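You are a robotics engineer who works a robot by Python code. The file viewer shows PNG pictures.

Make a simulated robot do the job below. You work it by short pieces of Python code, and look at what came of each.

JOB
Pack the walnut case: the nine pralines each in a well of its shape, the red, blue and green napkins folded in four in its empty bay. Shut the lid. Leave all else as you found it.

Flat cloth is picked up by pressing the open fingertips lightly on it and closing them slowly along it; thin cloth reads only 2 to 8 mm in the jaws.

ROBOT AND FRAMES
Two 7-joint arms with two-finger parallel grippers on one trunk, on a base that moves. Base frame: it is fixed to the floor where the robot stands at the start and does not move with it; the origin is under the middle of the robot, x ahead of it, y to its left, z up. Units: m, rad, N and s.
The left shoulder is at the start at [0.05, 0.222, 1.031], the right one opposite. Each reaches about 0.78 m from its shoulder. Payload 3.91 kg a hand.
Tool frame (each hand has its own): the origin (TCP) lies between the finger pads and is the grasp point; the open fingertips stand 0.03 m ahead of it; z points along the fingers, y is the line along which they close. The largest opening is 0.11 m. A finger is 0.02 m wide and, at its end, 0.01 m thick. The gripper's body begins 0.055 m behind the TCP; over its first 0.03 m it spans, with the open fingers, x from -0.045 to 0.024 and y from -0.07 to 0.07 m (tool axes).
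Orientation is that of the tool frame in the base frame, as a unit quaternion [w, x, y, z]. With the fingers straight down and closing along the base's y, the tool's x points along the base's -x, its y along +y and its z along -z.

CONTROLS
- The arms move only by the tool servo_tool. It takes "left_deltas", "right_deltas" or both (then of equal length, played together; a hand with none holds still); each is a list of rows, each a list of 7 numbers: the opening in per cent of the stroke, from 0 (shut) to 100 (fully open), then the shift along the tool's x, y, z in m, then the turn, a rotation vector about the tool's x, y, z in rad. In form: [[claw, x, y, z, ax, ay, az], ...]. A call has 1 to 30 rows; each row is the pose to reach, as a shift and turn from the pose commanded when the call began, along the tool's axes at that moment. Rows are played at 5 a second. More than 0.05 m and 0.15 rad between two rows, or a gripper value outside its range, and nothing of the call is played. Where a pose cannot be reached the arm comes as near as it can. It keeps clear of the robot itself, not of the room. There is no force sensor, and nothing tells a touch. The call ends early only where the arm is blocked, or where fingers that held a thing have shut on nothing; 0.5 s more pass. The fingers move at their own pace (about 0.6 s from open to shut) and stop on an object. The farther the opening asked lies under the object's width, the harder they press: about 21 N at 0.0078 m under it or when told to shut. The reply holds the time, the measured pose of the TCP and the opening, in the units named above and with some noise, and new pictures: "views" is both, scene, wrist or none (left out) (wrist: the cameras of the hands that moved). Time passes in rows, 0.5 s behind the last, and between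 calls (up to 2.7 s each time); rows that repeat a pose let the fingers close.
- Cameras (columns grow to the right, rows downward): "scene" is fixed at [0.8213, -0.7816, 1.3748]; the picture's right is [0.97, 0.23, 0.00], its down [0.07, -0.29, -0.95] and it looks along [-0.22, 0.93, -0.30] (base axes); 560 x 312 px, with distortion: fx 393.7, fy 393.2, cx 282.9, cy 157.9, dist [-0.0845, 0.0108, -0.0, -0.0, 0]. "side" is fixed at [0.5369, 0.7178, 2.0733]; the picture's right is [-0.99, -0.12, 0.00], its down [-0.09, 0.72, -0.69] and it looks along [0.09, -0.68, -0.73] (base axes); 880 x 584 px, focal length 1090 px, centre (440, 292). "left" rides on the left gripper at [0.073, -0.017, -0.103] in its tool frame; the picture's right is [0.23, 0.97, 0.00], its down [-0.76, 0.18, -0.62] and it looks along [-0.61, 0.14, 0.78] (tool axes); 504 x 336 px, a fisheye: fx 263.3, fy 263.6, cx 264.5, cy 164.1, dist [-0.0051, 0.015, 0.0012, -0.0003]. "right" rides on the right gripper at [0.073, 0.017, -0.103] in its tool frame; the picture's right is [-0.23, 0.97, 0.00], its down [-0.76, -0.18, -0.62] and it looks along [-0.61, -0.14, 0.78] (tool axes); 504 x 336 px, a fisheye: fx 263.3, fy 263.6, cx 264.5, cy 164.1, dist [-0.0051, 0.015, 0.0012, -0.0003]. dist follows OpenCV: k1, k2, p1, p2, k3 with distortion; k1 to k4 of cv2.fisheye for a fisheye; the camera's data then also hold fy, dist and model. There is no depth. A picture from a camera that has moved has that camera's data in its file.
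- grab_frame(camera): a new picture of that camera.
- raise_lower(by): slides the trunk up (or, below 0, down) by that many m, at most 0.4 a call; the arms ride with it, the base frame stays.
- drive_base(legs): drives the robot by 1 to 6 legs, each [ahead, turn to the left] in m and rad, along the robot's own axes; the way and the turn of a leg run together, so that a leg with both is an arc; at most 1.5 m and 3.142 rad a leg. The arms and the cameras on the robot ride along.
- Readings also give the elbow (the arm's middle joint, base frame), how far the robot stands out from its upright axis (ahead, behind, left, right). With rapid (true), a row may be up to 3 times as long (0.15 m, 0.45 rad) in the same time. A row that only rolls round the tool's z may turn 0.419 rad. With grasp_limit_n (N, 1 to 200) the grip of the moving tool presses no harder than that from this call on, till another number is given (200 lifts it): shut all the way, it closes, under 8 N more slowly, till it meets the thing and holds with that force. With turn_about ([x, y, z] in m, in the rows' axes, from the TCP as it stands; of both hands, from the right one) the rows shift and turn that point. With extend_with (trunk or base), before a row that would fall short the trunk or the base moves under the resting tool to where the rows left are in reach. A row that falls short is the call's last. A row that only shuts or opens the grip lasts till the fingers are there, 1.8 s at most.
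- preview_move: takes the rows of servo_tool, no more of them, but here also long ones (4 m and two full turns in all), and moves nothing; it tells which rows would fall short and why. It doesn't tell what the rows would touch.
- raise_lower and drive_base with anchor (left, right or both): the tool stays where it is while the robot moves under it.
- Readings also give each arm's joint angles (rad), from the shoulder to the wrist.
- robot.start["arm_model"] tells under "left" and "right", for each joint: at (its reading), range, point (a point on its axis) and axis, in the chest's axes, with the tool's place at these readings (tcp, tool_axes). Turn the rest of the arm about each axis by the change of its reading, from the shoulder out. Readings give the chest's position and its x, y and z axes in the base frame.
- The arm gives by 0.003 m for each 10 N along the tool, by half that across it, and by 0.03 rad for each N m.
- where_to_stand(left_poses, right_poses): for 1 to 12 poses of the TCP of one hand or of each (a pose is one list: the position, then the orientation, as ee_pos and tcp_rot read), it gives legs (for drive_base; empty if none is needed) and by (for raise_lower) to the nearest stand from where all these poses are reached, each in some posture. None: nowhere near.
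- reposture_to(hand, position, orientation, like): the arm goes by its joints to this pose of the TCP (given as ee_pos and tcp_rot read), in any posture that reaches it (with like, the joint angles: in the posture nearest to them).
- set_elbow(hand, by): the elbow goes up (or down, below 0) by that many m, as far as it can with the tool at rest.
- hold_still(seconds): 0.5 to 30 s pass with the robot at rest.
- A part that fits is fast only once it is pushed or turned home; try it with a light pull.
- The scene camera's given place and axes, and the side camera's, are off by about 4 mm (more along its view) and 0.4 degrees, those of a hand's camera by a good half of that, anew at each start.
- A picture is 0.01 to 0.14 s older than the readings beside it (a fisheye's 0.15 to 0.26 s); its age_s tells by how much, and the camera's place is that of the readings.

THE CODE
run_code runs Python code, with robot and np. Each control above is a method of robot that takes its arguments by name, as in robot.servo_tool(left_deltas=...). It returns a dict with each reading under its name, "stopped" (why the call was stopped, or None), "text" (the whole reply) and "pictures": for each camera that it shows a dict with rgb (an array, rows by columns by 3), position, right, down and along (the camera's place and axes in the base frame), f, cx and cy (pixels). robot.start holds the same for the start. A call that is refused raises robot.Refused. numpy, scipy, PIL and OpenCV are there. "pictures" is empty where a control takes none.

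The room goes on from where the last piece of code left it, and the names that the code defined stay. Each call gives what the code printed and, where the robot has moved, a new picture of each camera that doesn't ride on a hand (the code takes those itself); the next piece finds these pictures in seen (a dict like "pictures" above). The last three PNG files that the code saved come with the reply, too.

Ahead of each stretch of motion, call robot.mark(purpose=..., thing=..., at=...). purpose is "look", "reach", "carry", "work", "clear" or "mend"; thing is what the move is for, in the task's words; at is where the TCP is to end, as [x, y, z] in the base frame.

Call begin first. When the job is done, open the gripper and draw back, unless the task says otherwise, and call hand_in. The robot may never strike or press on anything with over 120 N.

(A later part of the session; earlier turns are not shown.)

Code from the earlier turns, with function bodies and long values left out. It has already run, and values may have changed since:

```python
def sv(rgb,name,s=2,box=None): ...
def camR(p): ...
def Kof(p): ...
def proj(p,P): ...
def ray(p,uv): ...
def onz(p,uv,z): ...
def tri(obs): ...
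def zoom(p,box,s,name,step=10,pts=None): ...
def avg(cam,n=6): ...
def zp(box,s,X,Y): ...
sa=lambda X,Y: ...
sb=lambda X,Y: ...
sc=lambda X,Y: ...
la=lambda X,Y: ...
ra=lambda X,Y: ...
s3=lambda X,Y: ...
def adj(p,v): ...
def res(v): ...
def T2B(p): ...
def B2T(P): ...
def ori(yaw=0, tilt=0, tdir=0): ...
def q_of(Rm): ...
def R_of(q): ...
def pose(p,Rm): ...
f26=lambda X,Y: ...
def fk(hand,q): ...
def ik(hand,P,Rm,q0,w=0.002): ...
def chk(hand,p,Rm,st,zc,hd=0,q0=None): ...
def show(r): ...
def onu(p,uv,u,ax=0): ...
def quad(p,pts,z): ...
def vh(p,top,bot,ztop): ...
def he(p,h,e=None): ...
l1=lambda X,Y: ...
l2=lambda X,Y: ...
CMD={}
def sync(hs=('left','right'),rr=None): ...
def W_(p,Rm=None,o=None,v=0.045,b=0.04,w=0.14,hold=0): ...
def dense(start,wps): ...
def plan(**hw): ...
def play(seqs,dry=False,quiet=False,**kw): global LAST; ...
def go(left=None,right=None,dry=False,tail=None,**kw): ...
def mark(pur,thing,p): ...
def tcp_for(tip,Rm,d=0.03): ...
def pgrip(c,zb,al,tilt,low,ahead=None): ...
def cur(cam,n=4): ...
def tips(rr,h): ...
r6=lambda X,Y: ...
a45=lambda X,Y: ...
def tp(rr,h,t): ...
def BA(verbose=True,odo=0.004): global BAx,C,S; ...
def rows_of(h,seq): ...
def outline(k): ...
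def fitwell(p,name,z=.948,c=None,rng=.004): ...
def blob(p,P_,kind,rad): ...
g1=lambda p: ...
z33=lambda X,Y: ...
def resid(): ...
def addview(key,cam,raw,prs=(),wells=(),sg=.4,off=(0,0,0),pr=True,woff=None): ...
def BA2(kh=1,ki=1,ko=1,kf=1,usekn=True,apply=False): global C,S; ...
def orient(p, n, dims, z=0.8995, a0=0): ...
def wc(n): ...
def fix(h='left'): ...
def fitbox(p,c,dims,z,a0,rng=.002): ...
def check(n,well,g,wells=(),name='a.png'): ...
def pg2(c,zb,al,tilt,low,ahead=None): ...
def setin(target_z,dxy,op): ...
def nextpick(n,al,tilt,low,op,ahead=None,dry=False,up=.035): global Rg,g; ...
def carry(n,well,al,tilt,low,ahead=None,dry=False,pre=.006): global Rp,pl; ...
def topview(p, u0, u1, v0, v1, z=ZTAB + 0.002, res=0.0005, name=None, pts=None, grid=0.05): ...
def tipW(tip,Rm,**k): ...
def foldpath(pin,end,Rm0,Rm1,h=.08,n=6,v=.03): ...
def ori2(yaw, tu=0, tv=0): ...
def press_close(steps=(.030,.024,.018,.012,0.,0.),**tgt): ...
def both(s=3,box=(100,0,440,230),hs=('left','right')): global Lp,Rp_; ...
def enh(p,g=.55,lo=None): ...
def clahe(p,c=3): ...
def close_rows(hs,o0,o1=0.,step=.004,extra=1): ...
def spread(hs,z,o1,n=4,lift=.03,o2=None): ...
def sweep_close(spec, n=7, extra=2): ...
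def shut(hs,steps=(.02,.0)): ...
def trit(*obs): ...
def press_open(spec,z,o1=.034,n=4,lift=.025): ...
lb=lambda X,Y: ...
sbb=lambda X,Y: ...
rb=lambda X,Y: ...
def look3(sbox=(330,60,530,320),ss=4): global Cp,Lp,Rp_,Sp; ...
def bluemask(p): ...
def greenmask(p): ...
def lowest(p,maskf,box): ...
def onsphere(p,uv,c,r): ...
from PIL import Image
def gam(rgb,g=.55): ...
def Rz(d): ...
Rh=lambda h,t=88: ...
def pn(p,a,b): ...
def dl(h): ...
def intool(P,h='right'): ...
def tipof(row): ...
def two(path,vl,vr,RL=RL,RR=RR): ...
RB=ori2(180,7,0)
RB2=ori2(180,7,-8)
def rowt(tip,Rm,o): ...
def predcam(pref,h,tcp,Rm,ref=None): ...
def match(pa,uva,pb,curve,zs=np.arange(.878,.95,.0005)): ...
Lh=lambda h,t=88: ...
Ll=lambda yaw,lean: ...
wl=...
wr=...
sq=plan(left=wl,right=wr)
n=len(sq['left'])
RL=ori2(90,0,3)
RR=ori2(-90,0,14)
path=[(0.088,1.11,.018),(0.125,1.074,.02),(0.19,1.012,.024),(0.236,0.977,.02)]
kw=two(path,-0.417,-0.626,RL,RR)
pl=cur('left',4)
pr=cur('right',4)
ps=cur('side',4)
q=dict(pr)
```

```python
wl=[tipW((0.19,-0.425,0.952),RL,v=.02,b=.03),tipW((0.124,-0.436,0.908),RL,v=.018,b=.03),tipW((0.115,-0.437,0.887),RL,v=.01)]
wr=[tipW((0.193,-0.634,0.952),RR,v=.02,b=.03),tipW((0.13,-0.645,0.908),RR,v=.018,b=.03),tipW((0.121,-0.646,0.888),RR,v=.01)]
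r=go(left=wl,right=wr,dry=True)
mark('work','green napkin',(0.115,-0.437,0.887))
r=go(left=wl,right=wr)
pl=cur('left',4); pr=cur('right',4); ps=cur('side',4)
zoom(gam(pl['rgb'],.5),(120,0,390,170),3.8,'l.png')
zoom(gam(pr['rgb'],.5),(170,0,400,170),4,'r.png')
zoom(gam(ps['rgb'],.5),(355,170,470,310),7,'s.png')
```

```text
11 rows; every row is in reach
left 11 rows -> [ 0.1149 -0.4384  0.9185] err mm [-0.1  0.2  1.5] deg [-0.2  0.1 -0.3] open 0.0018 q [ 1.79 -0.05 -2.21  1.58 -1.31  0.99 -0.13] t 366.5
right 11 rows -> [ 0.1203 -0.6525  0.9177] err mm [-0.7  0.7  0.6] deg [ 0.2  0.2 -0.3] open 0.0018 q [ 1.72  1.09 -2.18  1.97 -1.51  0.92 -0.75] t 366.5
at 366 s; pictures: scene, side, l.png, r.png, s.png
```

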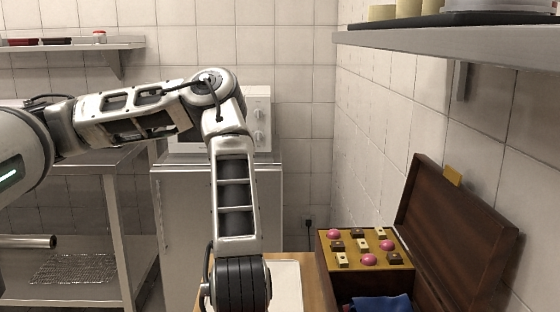

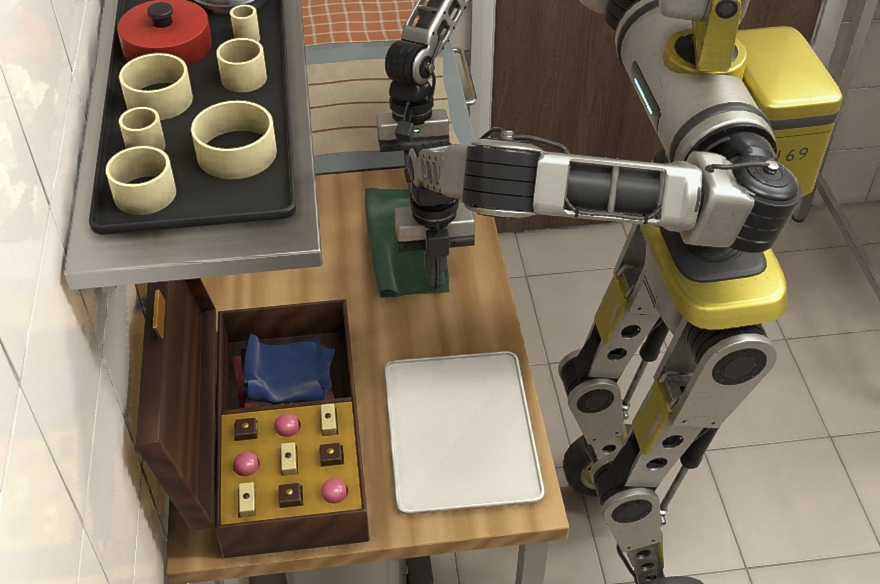

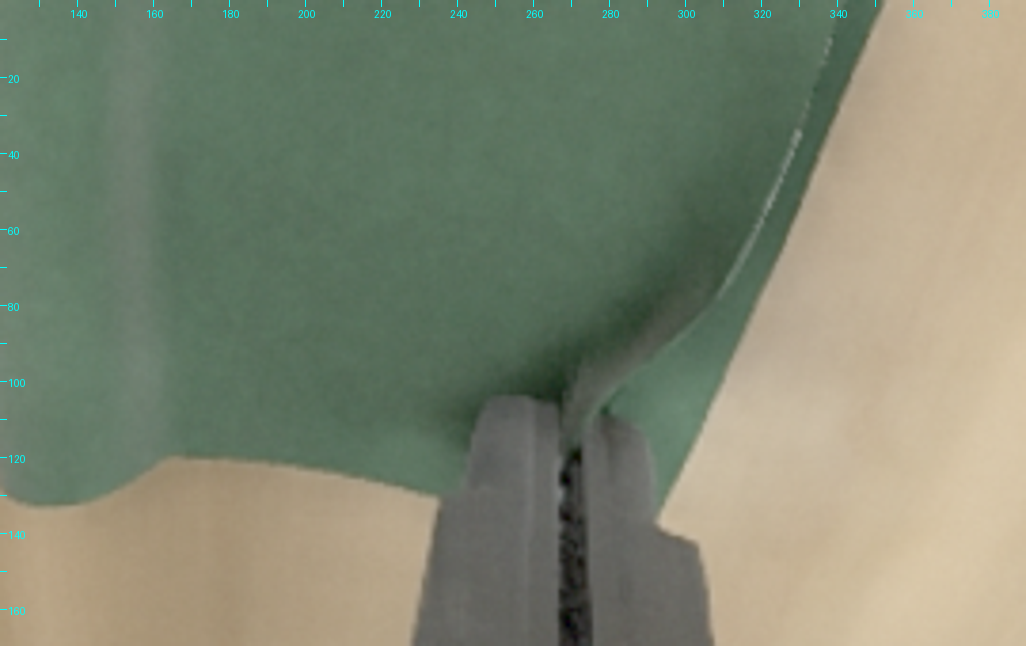

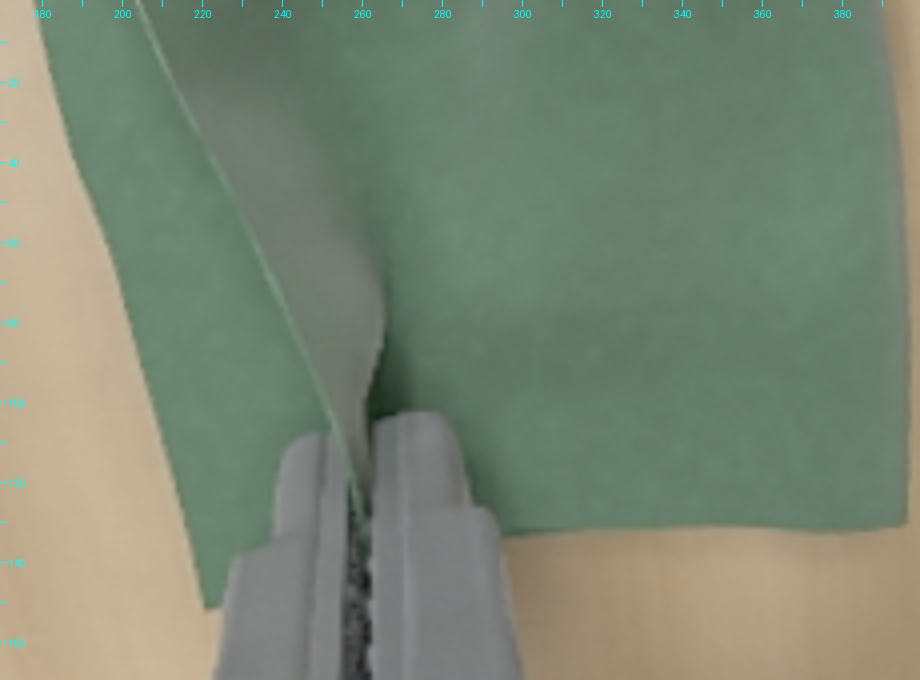

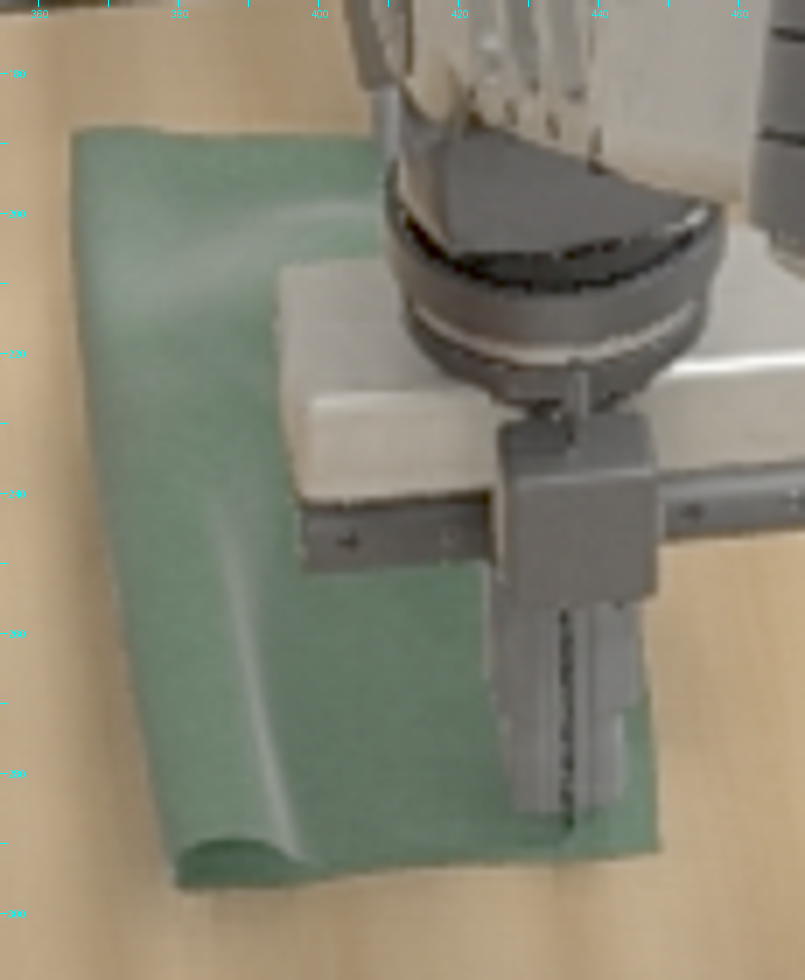

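```python
mark('clear','green napkin',(0.13,-0.50,0.965))
sq={}
for h,du in (('left',-.013),('right',-.016)):
    p0,Rm,_=CMD[h]
    sq[h]=[(p0+np.array([du,0,-.001])*k,Rm,.036*k) for k in (.33,.67,1,1)]+[(p0+[du,0,z],Rm,.036) for z in (.008,.024)]
wl=[tipW((0.11,-0.455,0.945),ori2(110,0,2),o=.045,v=.03),tipW((0.135,-0.505,0.965),ori2(165,1,0),o=.062,v=.03)]
wr=[tipW((0.105,-0.665,0.96),ori2(-90,0,14),o=.045,v=.03),tipW((0.08,-0.73,1.02),ori2(-90,5,14),o=.06,v=.03)]
keep=dict(CMD)
for h in sq: CMD[h]=sq[h][-1]
s2=plan(left=wl,right=wr)
CMD.update(keep)
for h in sq: sq[h]+=s2[h]
r=play(sq,dry=True)
r=play(sq)
pl=cur('left',6); pr=cur('right',4); ps=cur('side',6)
q=dict(pl); q['rgb']=gam(pl['rgb'],.55)
topview(q,0.04,0.24,-0.70,-0.38,z=.881,res=.00033,name='l.png',grid=.02)
q=dict(ps); q['rgb']=gam(ps['rgb'],.55)
topview(q,0.04,0.24,-0.70,-0.38,z=.881,res=.00033,name='s.png',grid=.02);
```

```text
17 rows; every row is in reach
left 17 rows -> [ 0.1344 -0.505   0.9964] err mm [-0.1  0.   1.4] deg [ 0.1 -0.1 -0.1] open 0.0611 q [ 1.94 -0.19 -2.12  1.4  -1.07  1.07  1.06] t 370.4
right 17 rows -> [ 0.0769 -0.7367  1.0495] err mm [-0.6  0.5  0.5] deg [ 0.1  0.2 -0.1] open 0.059 q [ 2.02  1.58 -1.98  2.17 -1.4   1.4  -0.96] t 370.4
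at 370 s; pictures: scene, side, l.png, s.png
```

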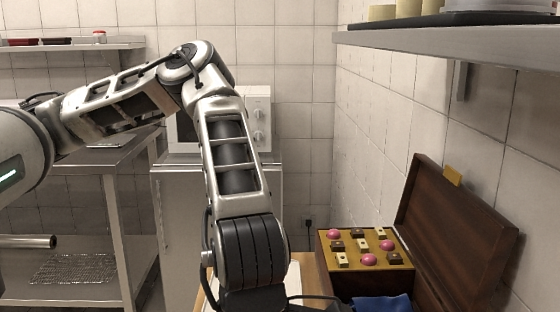

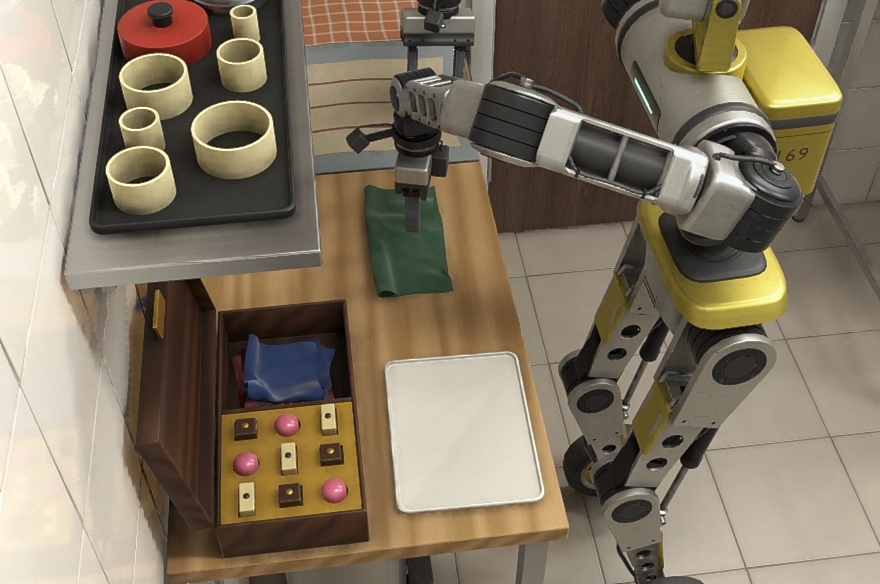

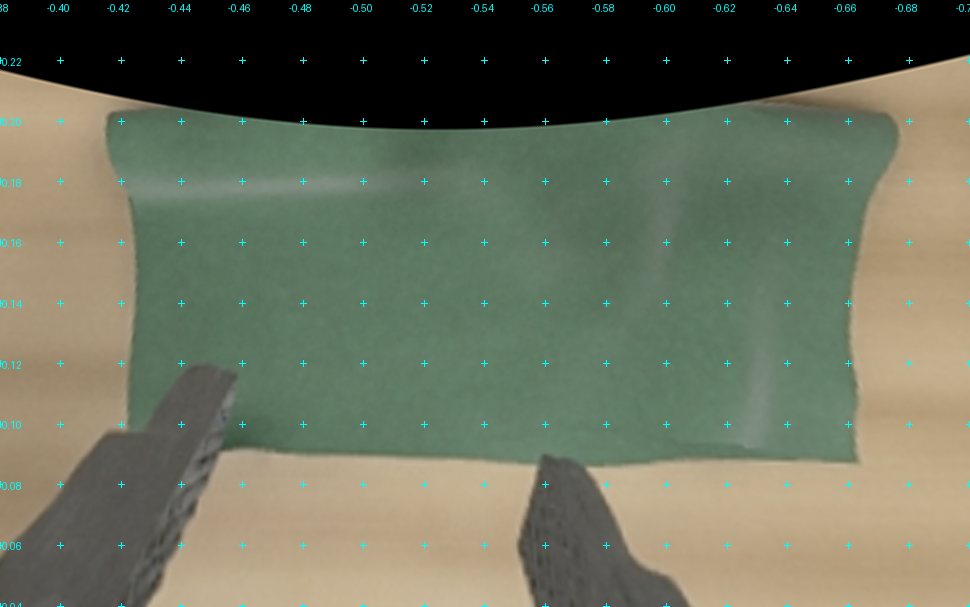

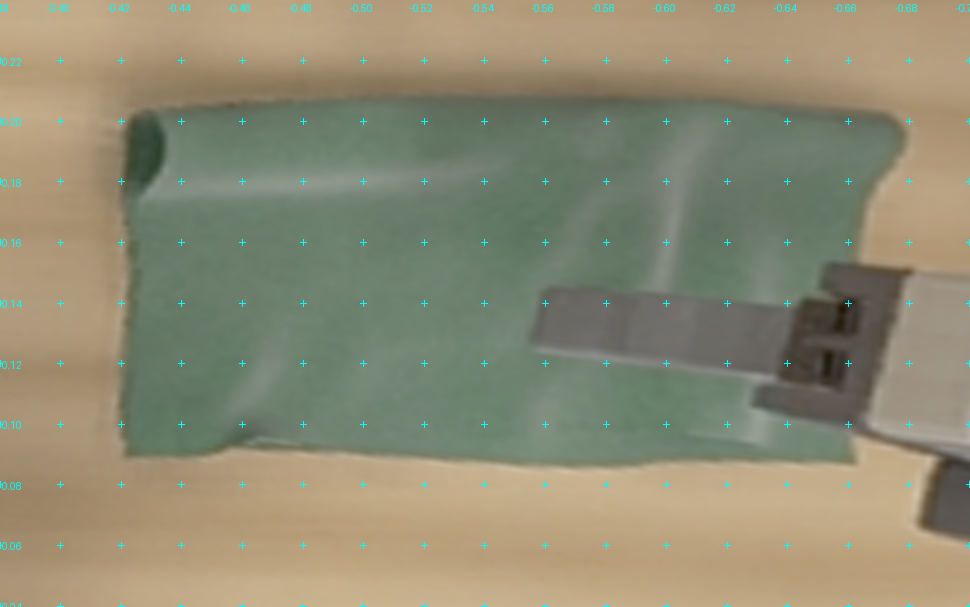

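```python
RP=ori2(180,2,0)
wl=[tipW((0.147,-0.54,0.925),RP,o=.072,v=.03,b=.025),tipW((0.149,-0.542,0.888),RP,o=.072,v=.02),tipW((0.149,-0.542,0.8792),RP,o=.072,v=.005)]
mark('reach','green napkin',(0.149,-0.542,0.8792))
r=go(left=wl)
mark('work','green napkin',(0.149,-0.542,0.8792))
r=shut(('left',),(.05,.025,0.))
pl=cur('left',3); pl=cur('left',6); ps=cur('side',8)
zoom(gam(pl['rgb'],.5),(100,0,450,220),3,'l.png')
zoom(gam(ps['rgb'],.5),(355,180,470,300),8,'s.png')
```

```text
left 8 rows -> [ 0.1474 -0.5425  0.9119] err mm [-0.5 -0.5  2.7] deg [-0.1  0.1 -0.2] open 0.0721 q [ 1.56 -0.29 -2.01  1.11 -1.41  1.17  1.34] t 372.2
left 3 rows -> [ 0.1474 -0.5428  0.9119] err mm [-0.6 -0.8  2.7] deg [-0.1  0.1 -0. ] open 0.004 q [ 1.56 -0.29 -2.01  1.11 -1.41  1.17  1.34] t 379.0
at 379 s; pictures: scene, side, l.png, s.png
```

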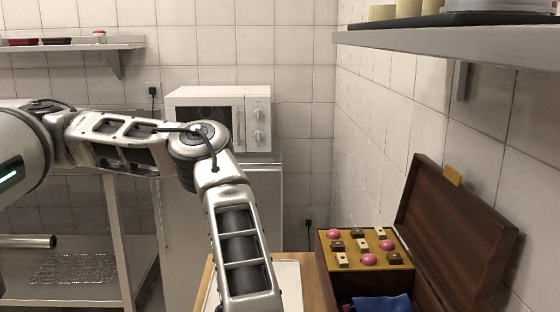

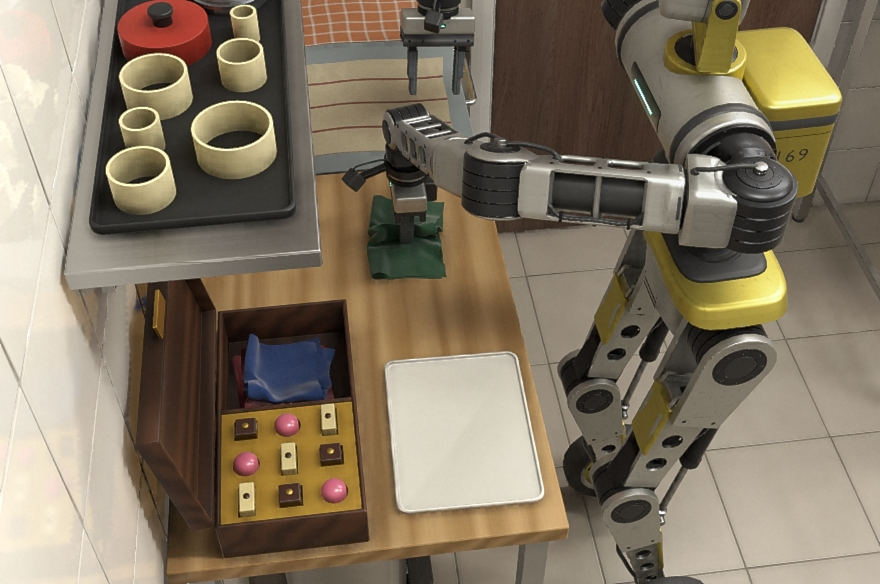

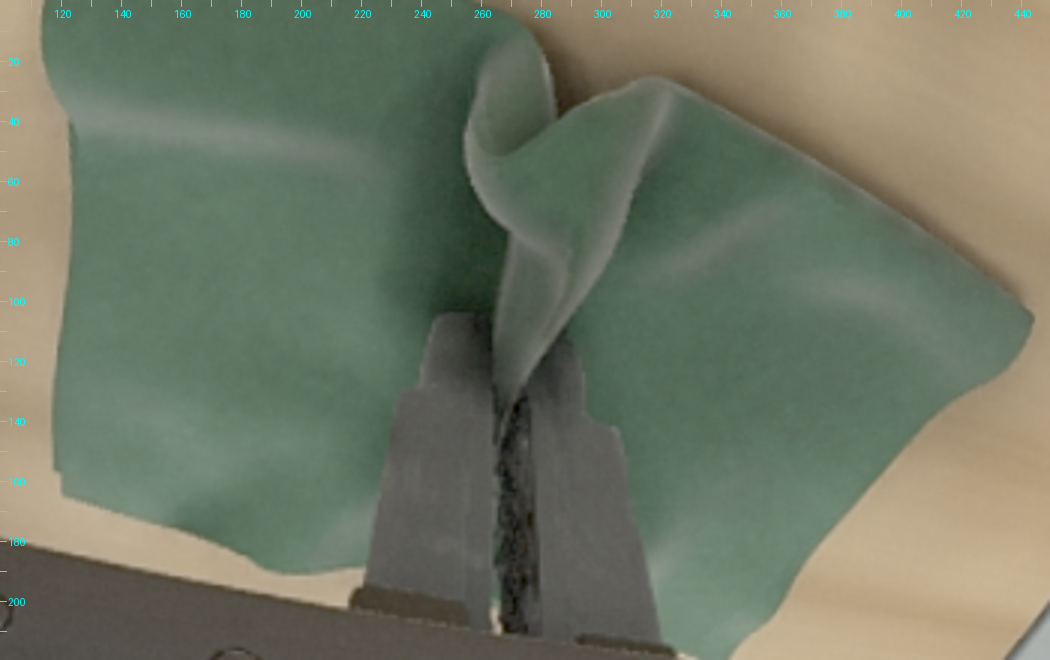

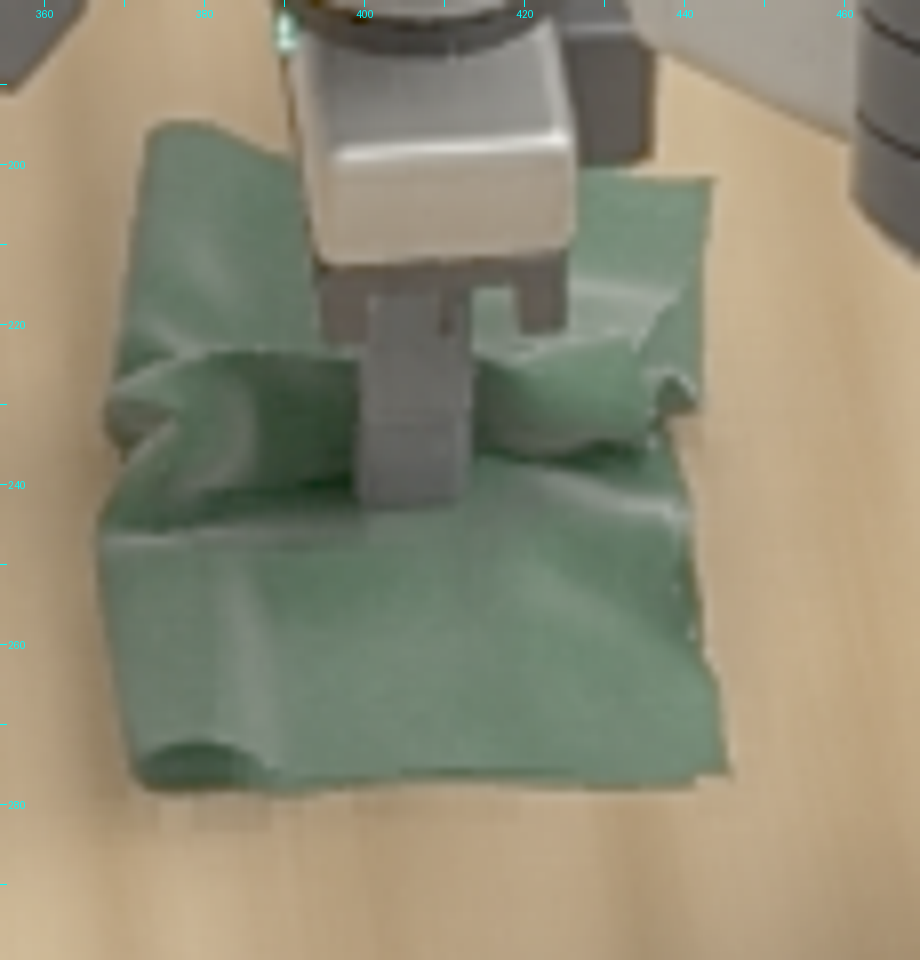

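```python
mark('carry','green napkin',(0.335,-0.43,1.02))
wl=[tipW((0.149,-0.542,0.94),RP,v=.016),tipW((0.151,-0.54,0.98),RP,v=.02),tipW((0.195,-0.505,1.017),ori2(180,4,0),v=.03),tipW((0.30,-0.445,1.022),RB,v=.03),tipW((0.335,-0.43,1.02),RB,v=.015)]
r=go(left=wl,dry=True)
r=go(left=wl)
pl=cur('left',4); pl=cur('left',6); ps=cur('side',8); pc=cur('scene',4)
Image.fromarray(gam(pl['rgb'],.6)).resize((1008,672),Image.BICUBIC).save('l.png')
zoom(gam(ps['rgb'],.5),(215,255,365,420),6,'s.png')
```

```text
16 rows; every row is in reach
left 16 rows -> [ 0.3306 -0.4311  1.0507] err mm [-0.7 -1.1  0.9] deg [-0.2  0.2 -0.3] open 0.003 q [ 1.66 -0.3  -1.85  0.32 -1.32  1.45  0.57] t 382.6
at 384 s; pictures: scene, side, l.png, s.png
```

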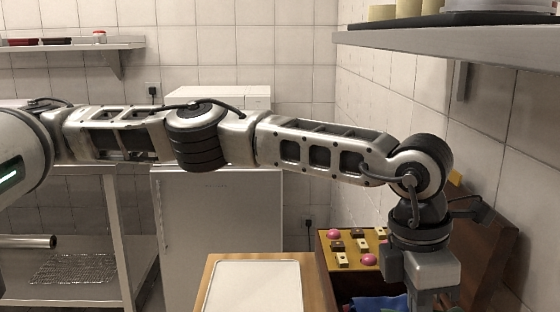

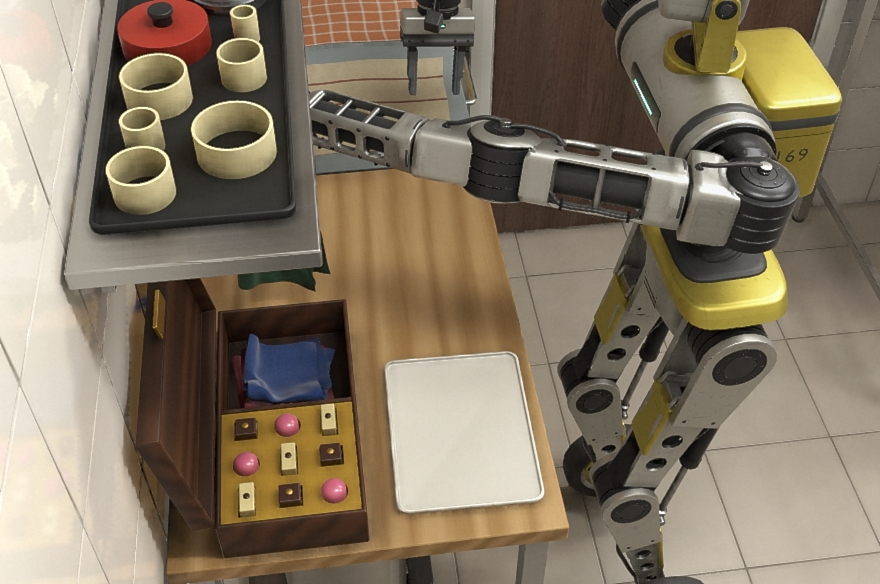

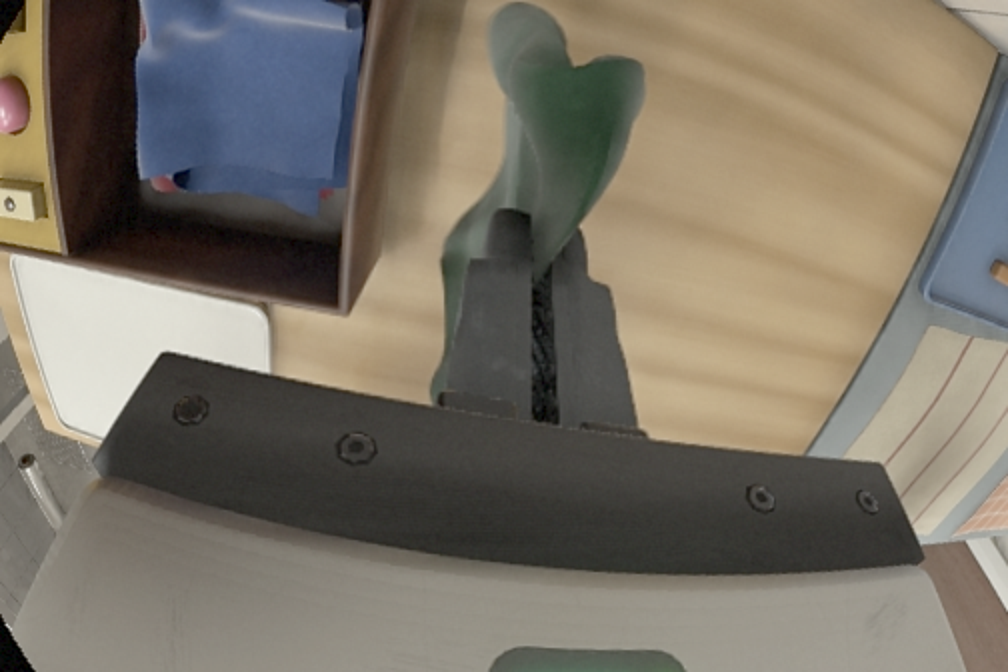

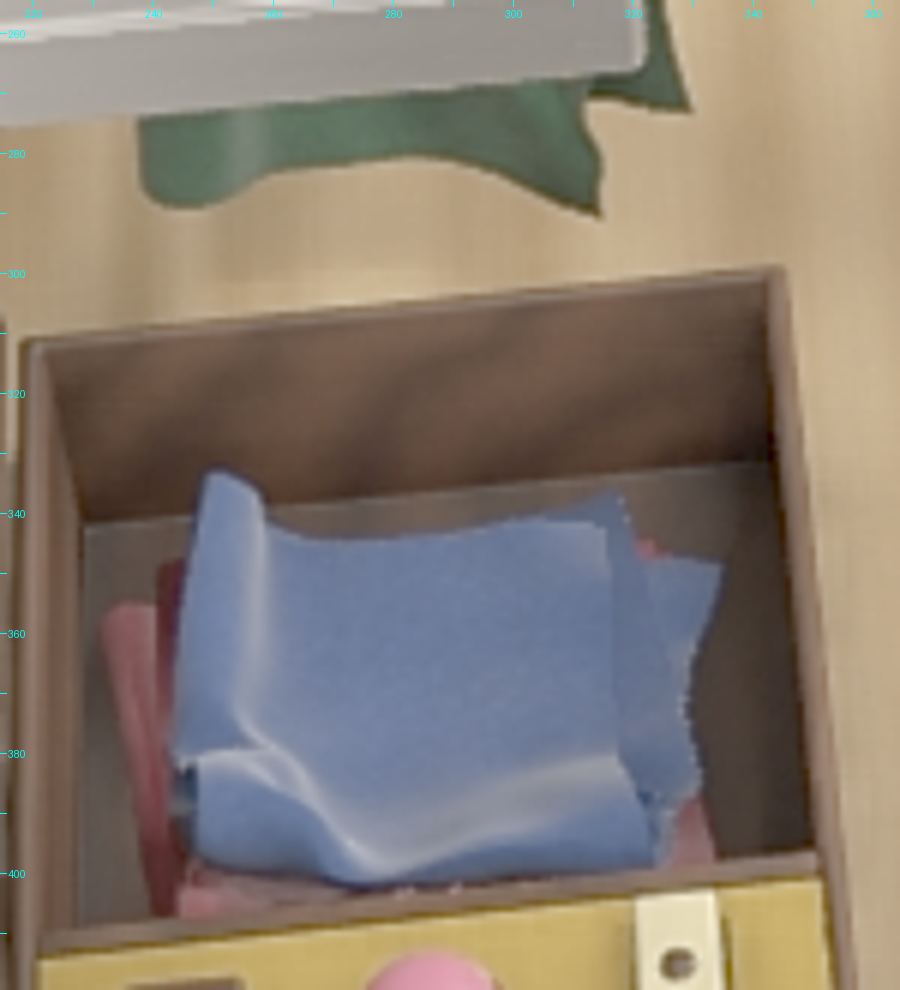

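```python
U=0.338
wl=[tipW((U,-0.385,1.01),RB,v=.022,b=.02),tipW((U,-0.342,0.998),RB,v=.018,b=.02),tipW((U,-0.298,0.977),ori2(180,7,-3),v=.015,b=.02),tipW((U,-0.266,0.946),ori2(180,7,-6),v=.013,b=.02),tipW((U,-0.25,0.923),RB2,v=.009)]
r=go(left=wl,dry=True)
mark('carry','green napkin',(U,-0.25,0.923))
r=go(left=wl)
pl=cur('left',4); pl=cur('left',6); ps=cur('side',8); pc=cur('scene',6)
zoom(gam(pl['rgb'],.5),(100,0,450,230),3,'l.png')
zoom(gam(ps['rgb'],.5),(215,290,365,430),6,'s.png')
zoom(gam(pc['rgb'],.5),(320,255,450,312),7,'c.png')
```

```text
16 rows; every row is in reach
left 16 rows -> [ 0.3341 -0.2459  0.9527] err mm [-0.3 -0.   0.2] deg [ 0.   0.  -0.3] open 0.003 q [ 1.54  0.35 -1.84  0.9  -1.35  1.16  0.47] t 387.5
at 388 s; pictures: scene, side, l.png, s.png, c.png
```

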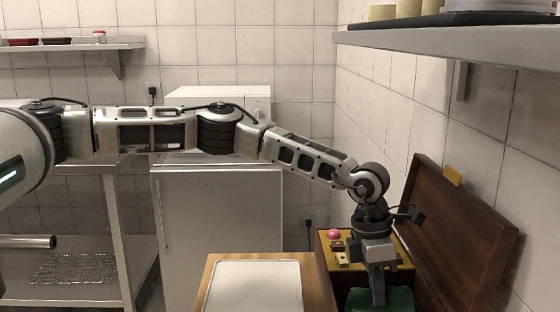

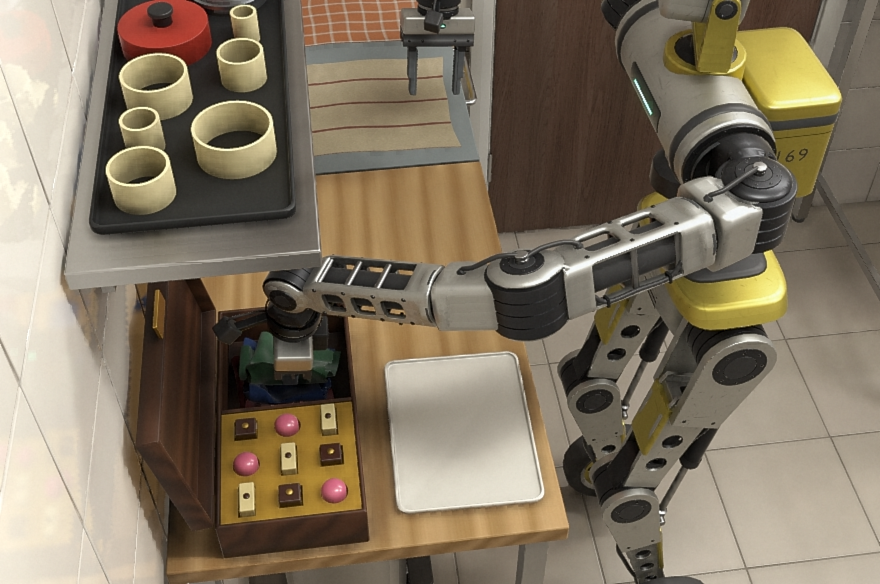

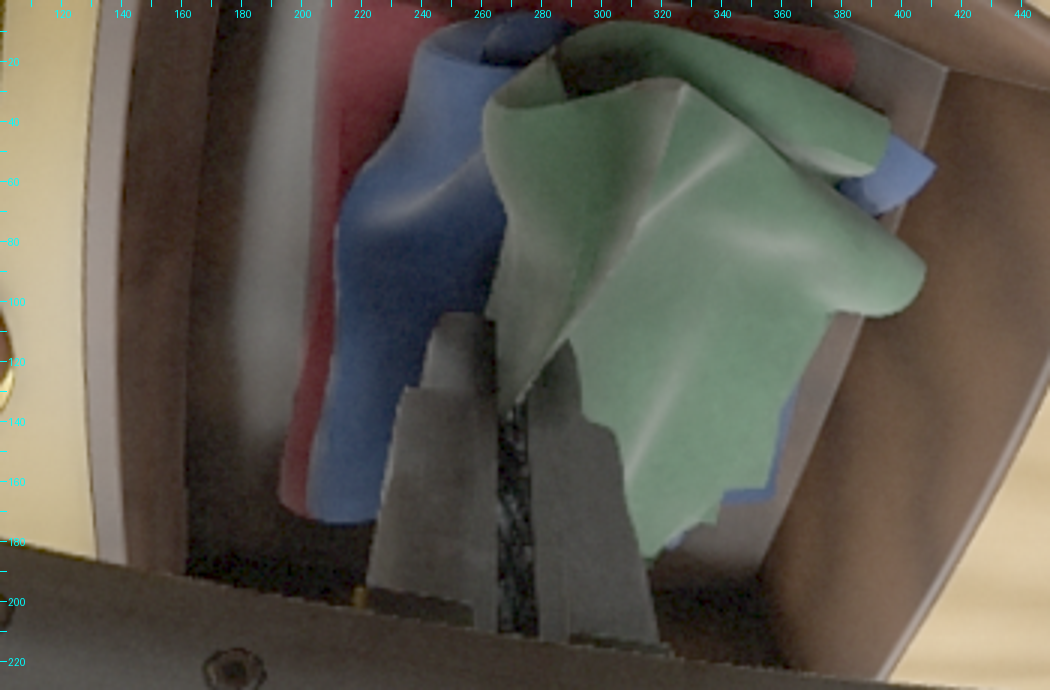

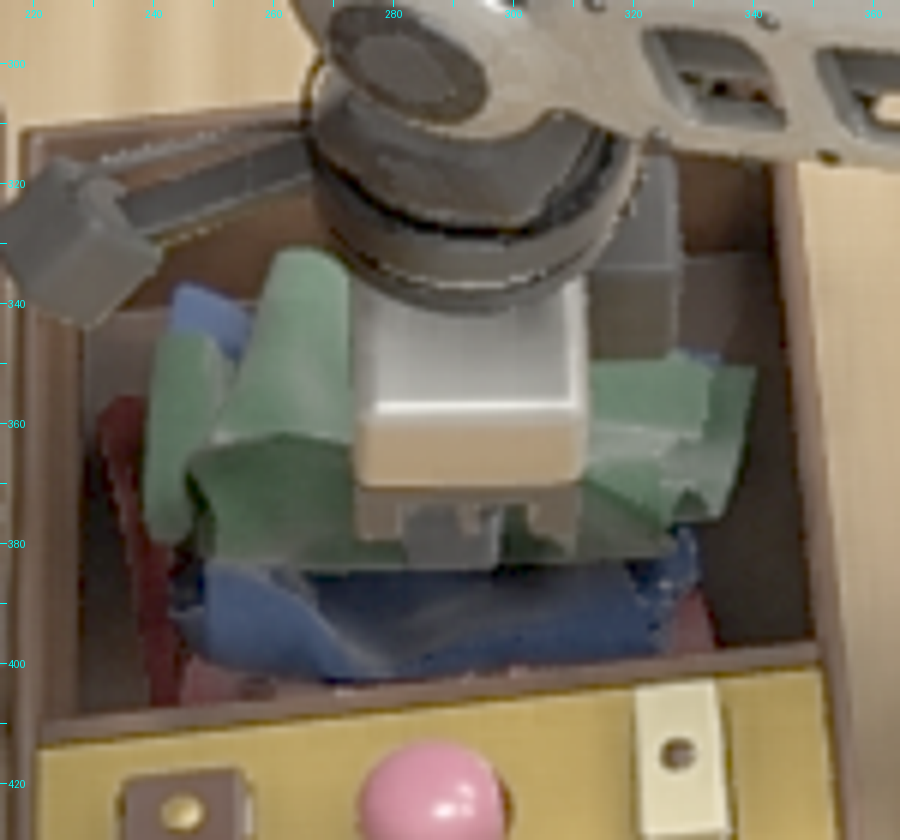

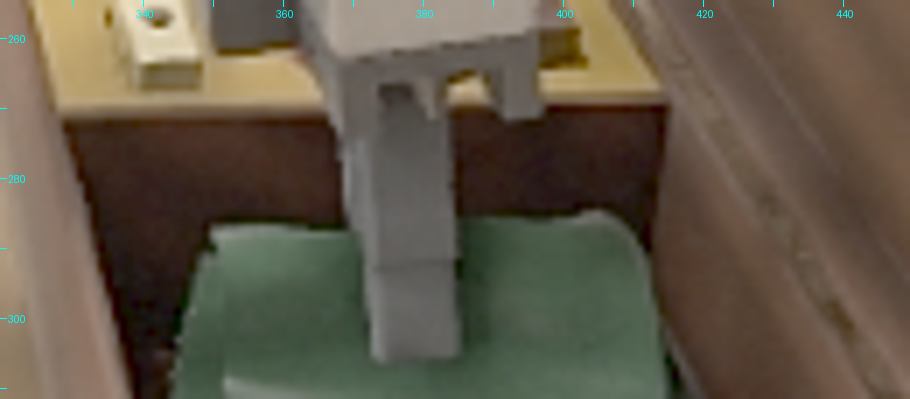

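```python
mark('clear','green napkin',(0.32,-0.246,1.005))
rows=[rowt((U,-0.2445,0.922),RB2,.015),rowt((U,-0.238,0.923),RB2,.029),rowt((U,-0.234,0.925),RB2,.038),rowt((U,-0.234,0.929),RB2,.038),
      rowt((U,-0.229,0.934),RB2,.03),rowt((U,-0.224,0.937),RB2,.02),rowt((U,-0.221,0.941),RB2,.018),rowt((U-.001,-0.221,0.956),RB2,.018),rowt((U-.005,-0.227,0.978),ori2(180,6,-5),.026),rowt((0.328,-0.238,0.996),ori2(180,5,-2),.04),rowt((0.325,-0.246,1.005),ori2(180,5,0),.06)]
r=play({'left':rows},dry=True)
r=play({'left':rows})
pl=cur('left',4); pl=cur('left',6); ps=cur('side',8); pc=cur('scene',6)
zoom(gam(pl['rgb'],.5),(150,0,420,200),3.8,'l.png')
zoom(gam(ps['rgb'],.5),(215,290,365,430),6,'s.png')
zoom(gam(pc['rgb'],.5),(320,255,450,312),7,'c.png')
```

```text
11 rows; every row is in reach
left 11 rows -> [ 0.3219 -0.2464  1.0359] err mm [-0.5 -0.4  1. ] deg [ 0.1  0.1 -0.1] open 0.0601 q [ 1.72  0.33 -1.89  0.99 -1.35  1.36  0.58] t 390.4
at 390 s; pictures: scene, side, l.png, s.png, c.png
```

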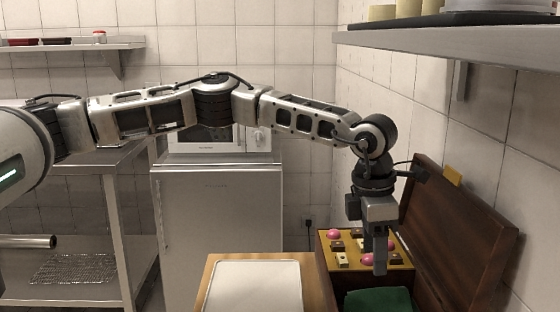

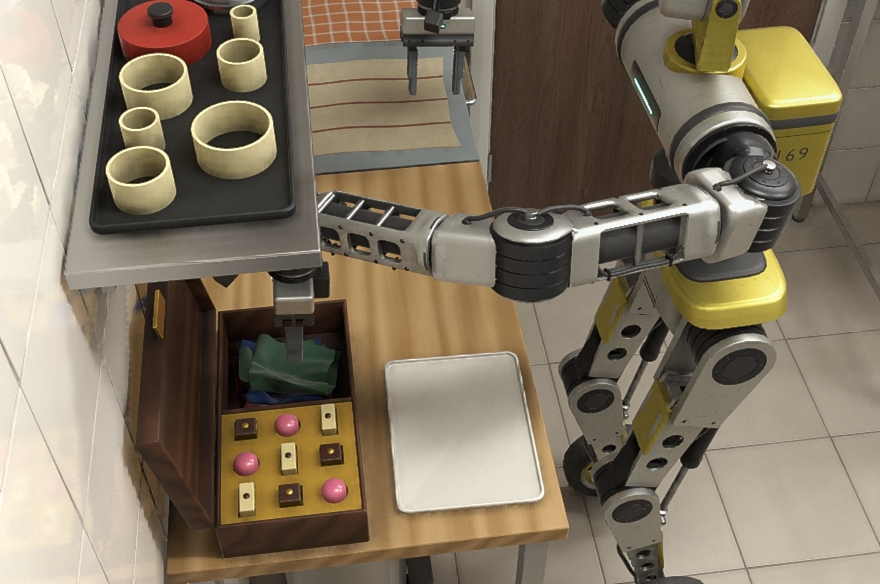

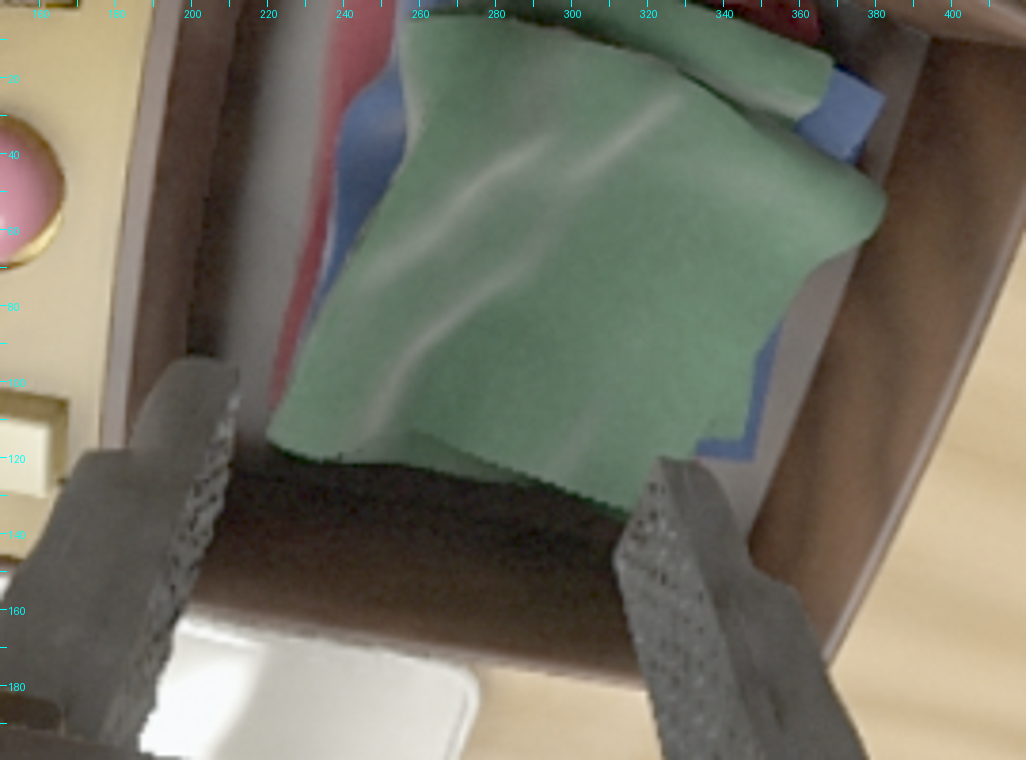

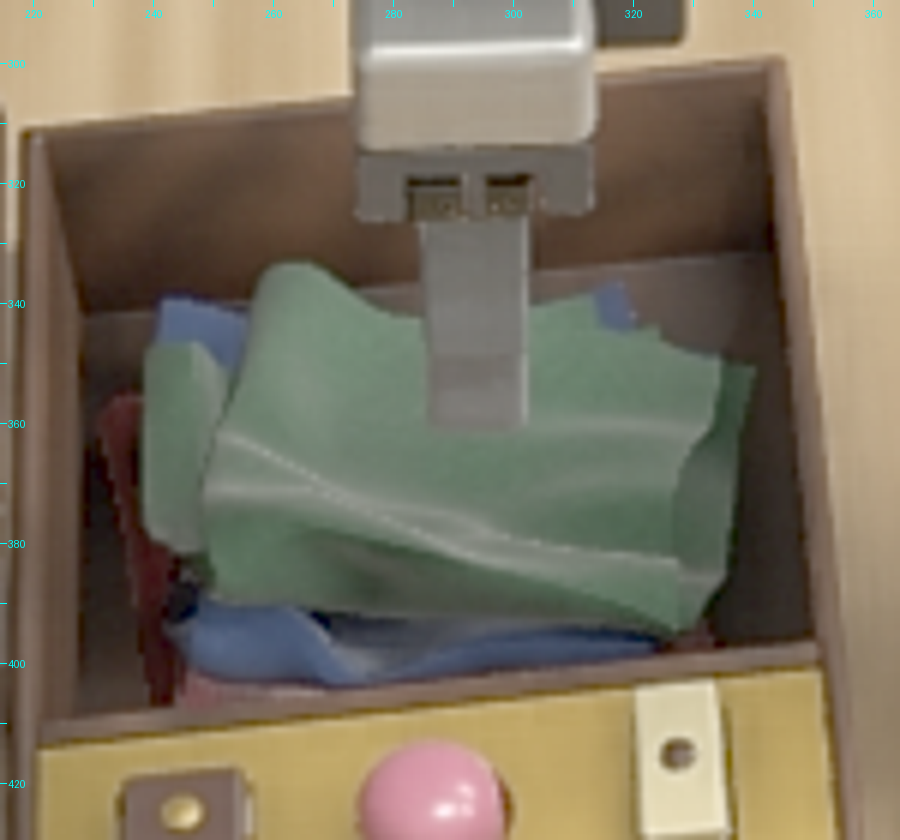

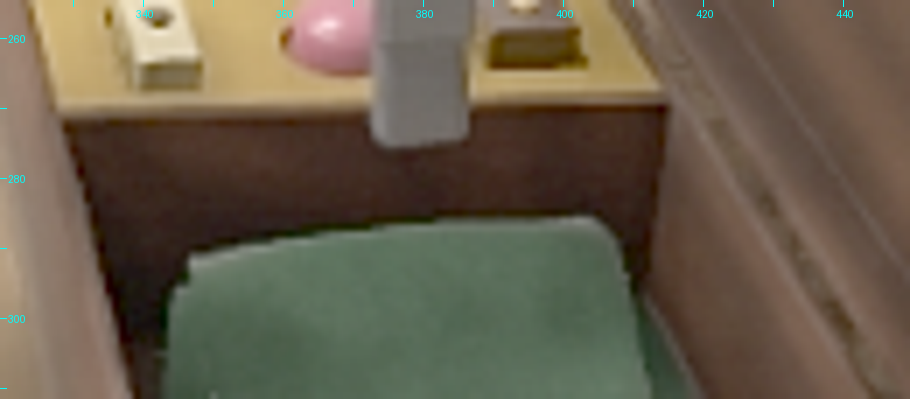

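```python
print('upper tube end',trit((ps,(263,334)),(pl,(382,54))))
print('lower tube end',trit((ps,(241,347)),(pl,(368,16))))
print('blue tube end',trit((ps,(242,339)),(pl,(382,25))))
print('c1',trit((ps,(313,339)),(pl,(346,115))))
print('spine hem',trit((ps,(328,394)),(pl,(221,114))), trit((ps,(328,394)),(pc,(346.5,291))))
print('spine closed',trit((ps,(251,389)),(pl,(256,6))), trit((ps,(251,389)),(pc,(404,285.5))))
for z in (.895,.905): print(onu(ps,np.array([[324,344],[334,349],[340,351]],float),z,2).round(3).tolist())
plG=pl; psG=ps
RM=ori2(90,18,0)
wl=[tipW((0.345,-0.30,0.995),ori2(130,12,0),o=.045,v=.025),tipW((0.355,-0.325,0.965),RM,o=.04,v=.02)]
r=go(left=wl,dry=True)
```

```text
upper tube end (array([ 0.3744, -0.3536,  0.8991]), np.float64(1.4))
lower tube end (array([ 0.4035, -0.3216,  0.913 ]), np.float64(0.8))
blue tube end (array([ 0.4014, -0.3374,  0.9118]), np.float64(0.0))
c1 (array([ 0.3026, -0.3416,  0.8927]), np.float64(0.4))
spine hem (array([ 0.2865, -0.217 ,  0.9204]), np.float64(0.5)) (array([ 0.2875, -0.2148,  0.9229]), np.float64(0.5))
spine closed (array([ 0.3862, -0.2281,  0.9336]), np.float64(1.6)) (array([ 0.389 , -0.2251,  0.9382]), np.float64(1.6))
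[[0.288, -0.328, 0.895], [0.274, -0.316, 0.895], [0.266, -0.312, 0.895]]
[[0.288, -0.319, 0.905], [0.274, -0.308, 0.905], [0.266, -0.303, 0.905]]
13 rows; every row is in reach
at 390 s; pictures: scene, side
```

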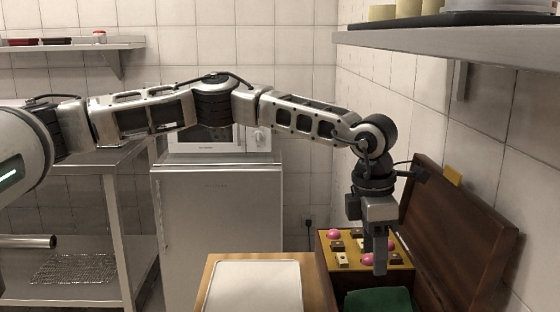

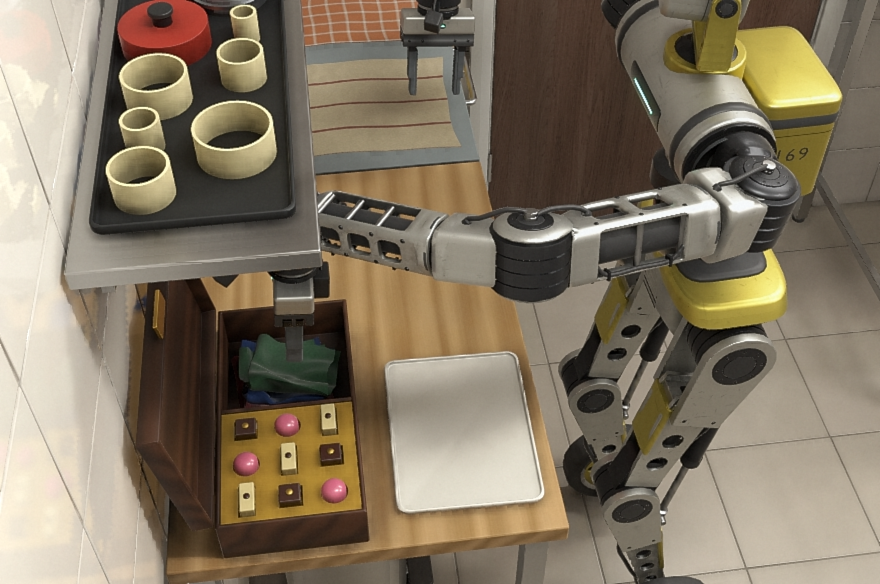

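```python
mark('mend','green napkin',(0.355,-0.325,0.965))
r=go(left=wl)
pl=cur('left',4); pl=cur('left',8); ps=cur('side',8)
zoom(gam(pl['rgb'],.5),(150,0,440,215),3.5,'l.png')
zoom(gam(ps['rgb'],.5),(215,290,365,430),6,'s.png')
print(B2T(pl['position']))
```

```text
left 13 rows -> [ 0.3452 -0.3251  0.9938] err mm [-0.5 -0.1  0.3] deg [ 0.1  0.  -0. ] open 0.0421 q [ 1.63  0.19 -1.89  1.01 -1.59  1.13 -0.74] t 393.5
[ 0.32994447 -0.39632466  1.09181652]
at 393 s; pictures: scene, side, l.png, s.png
```

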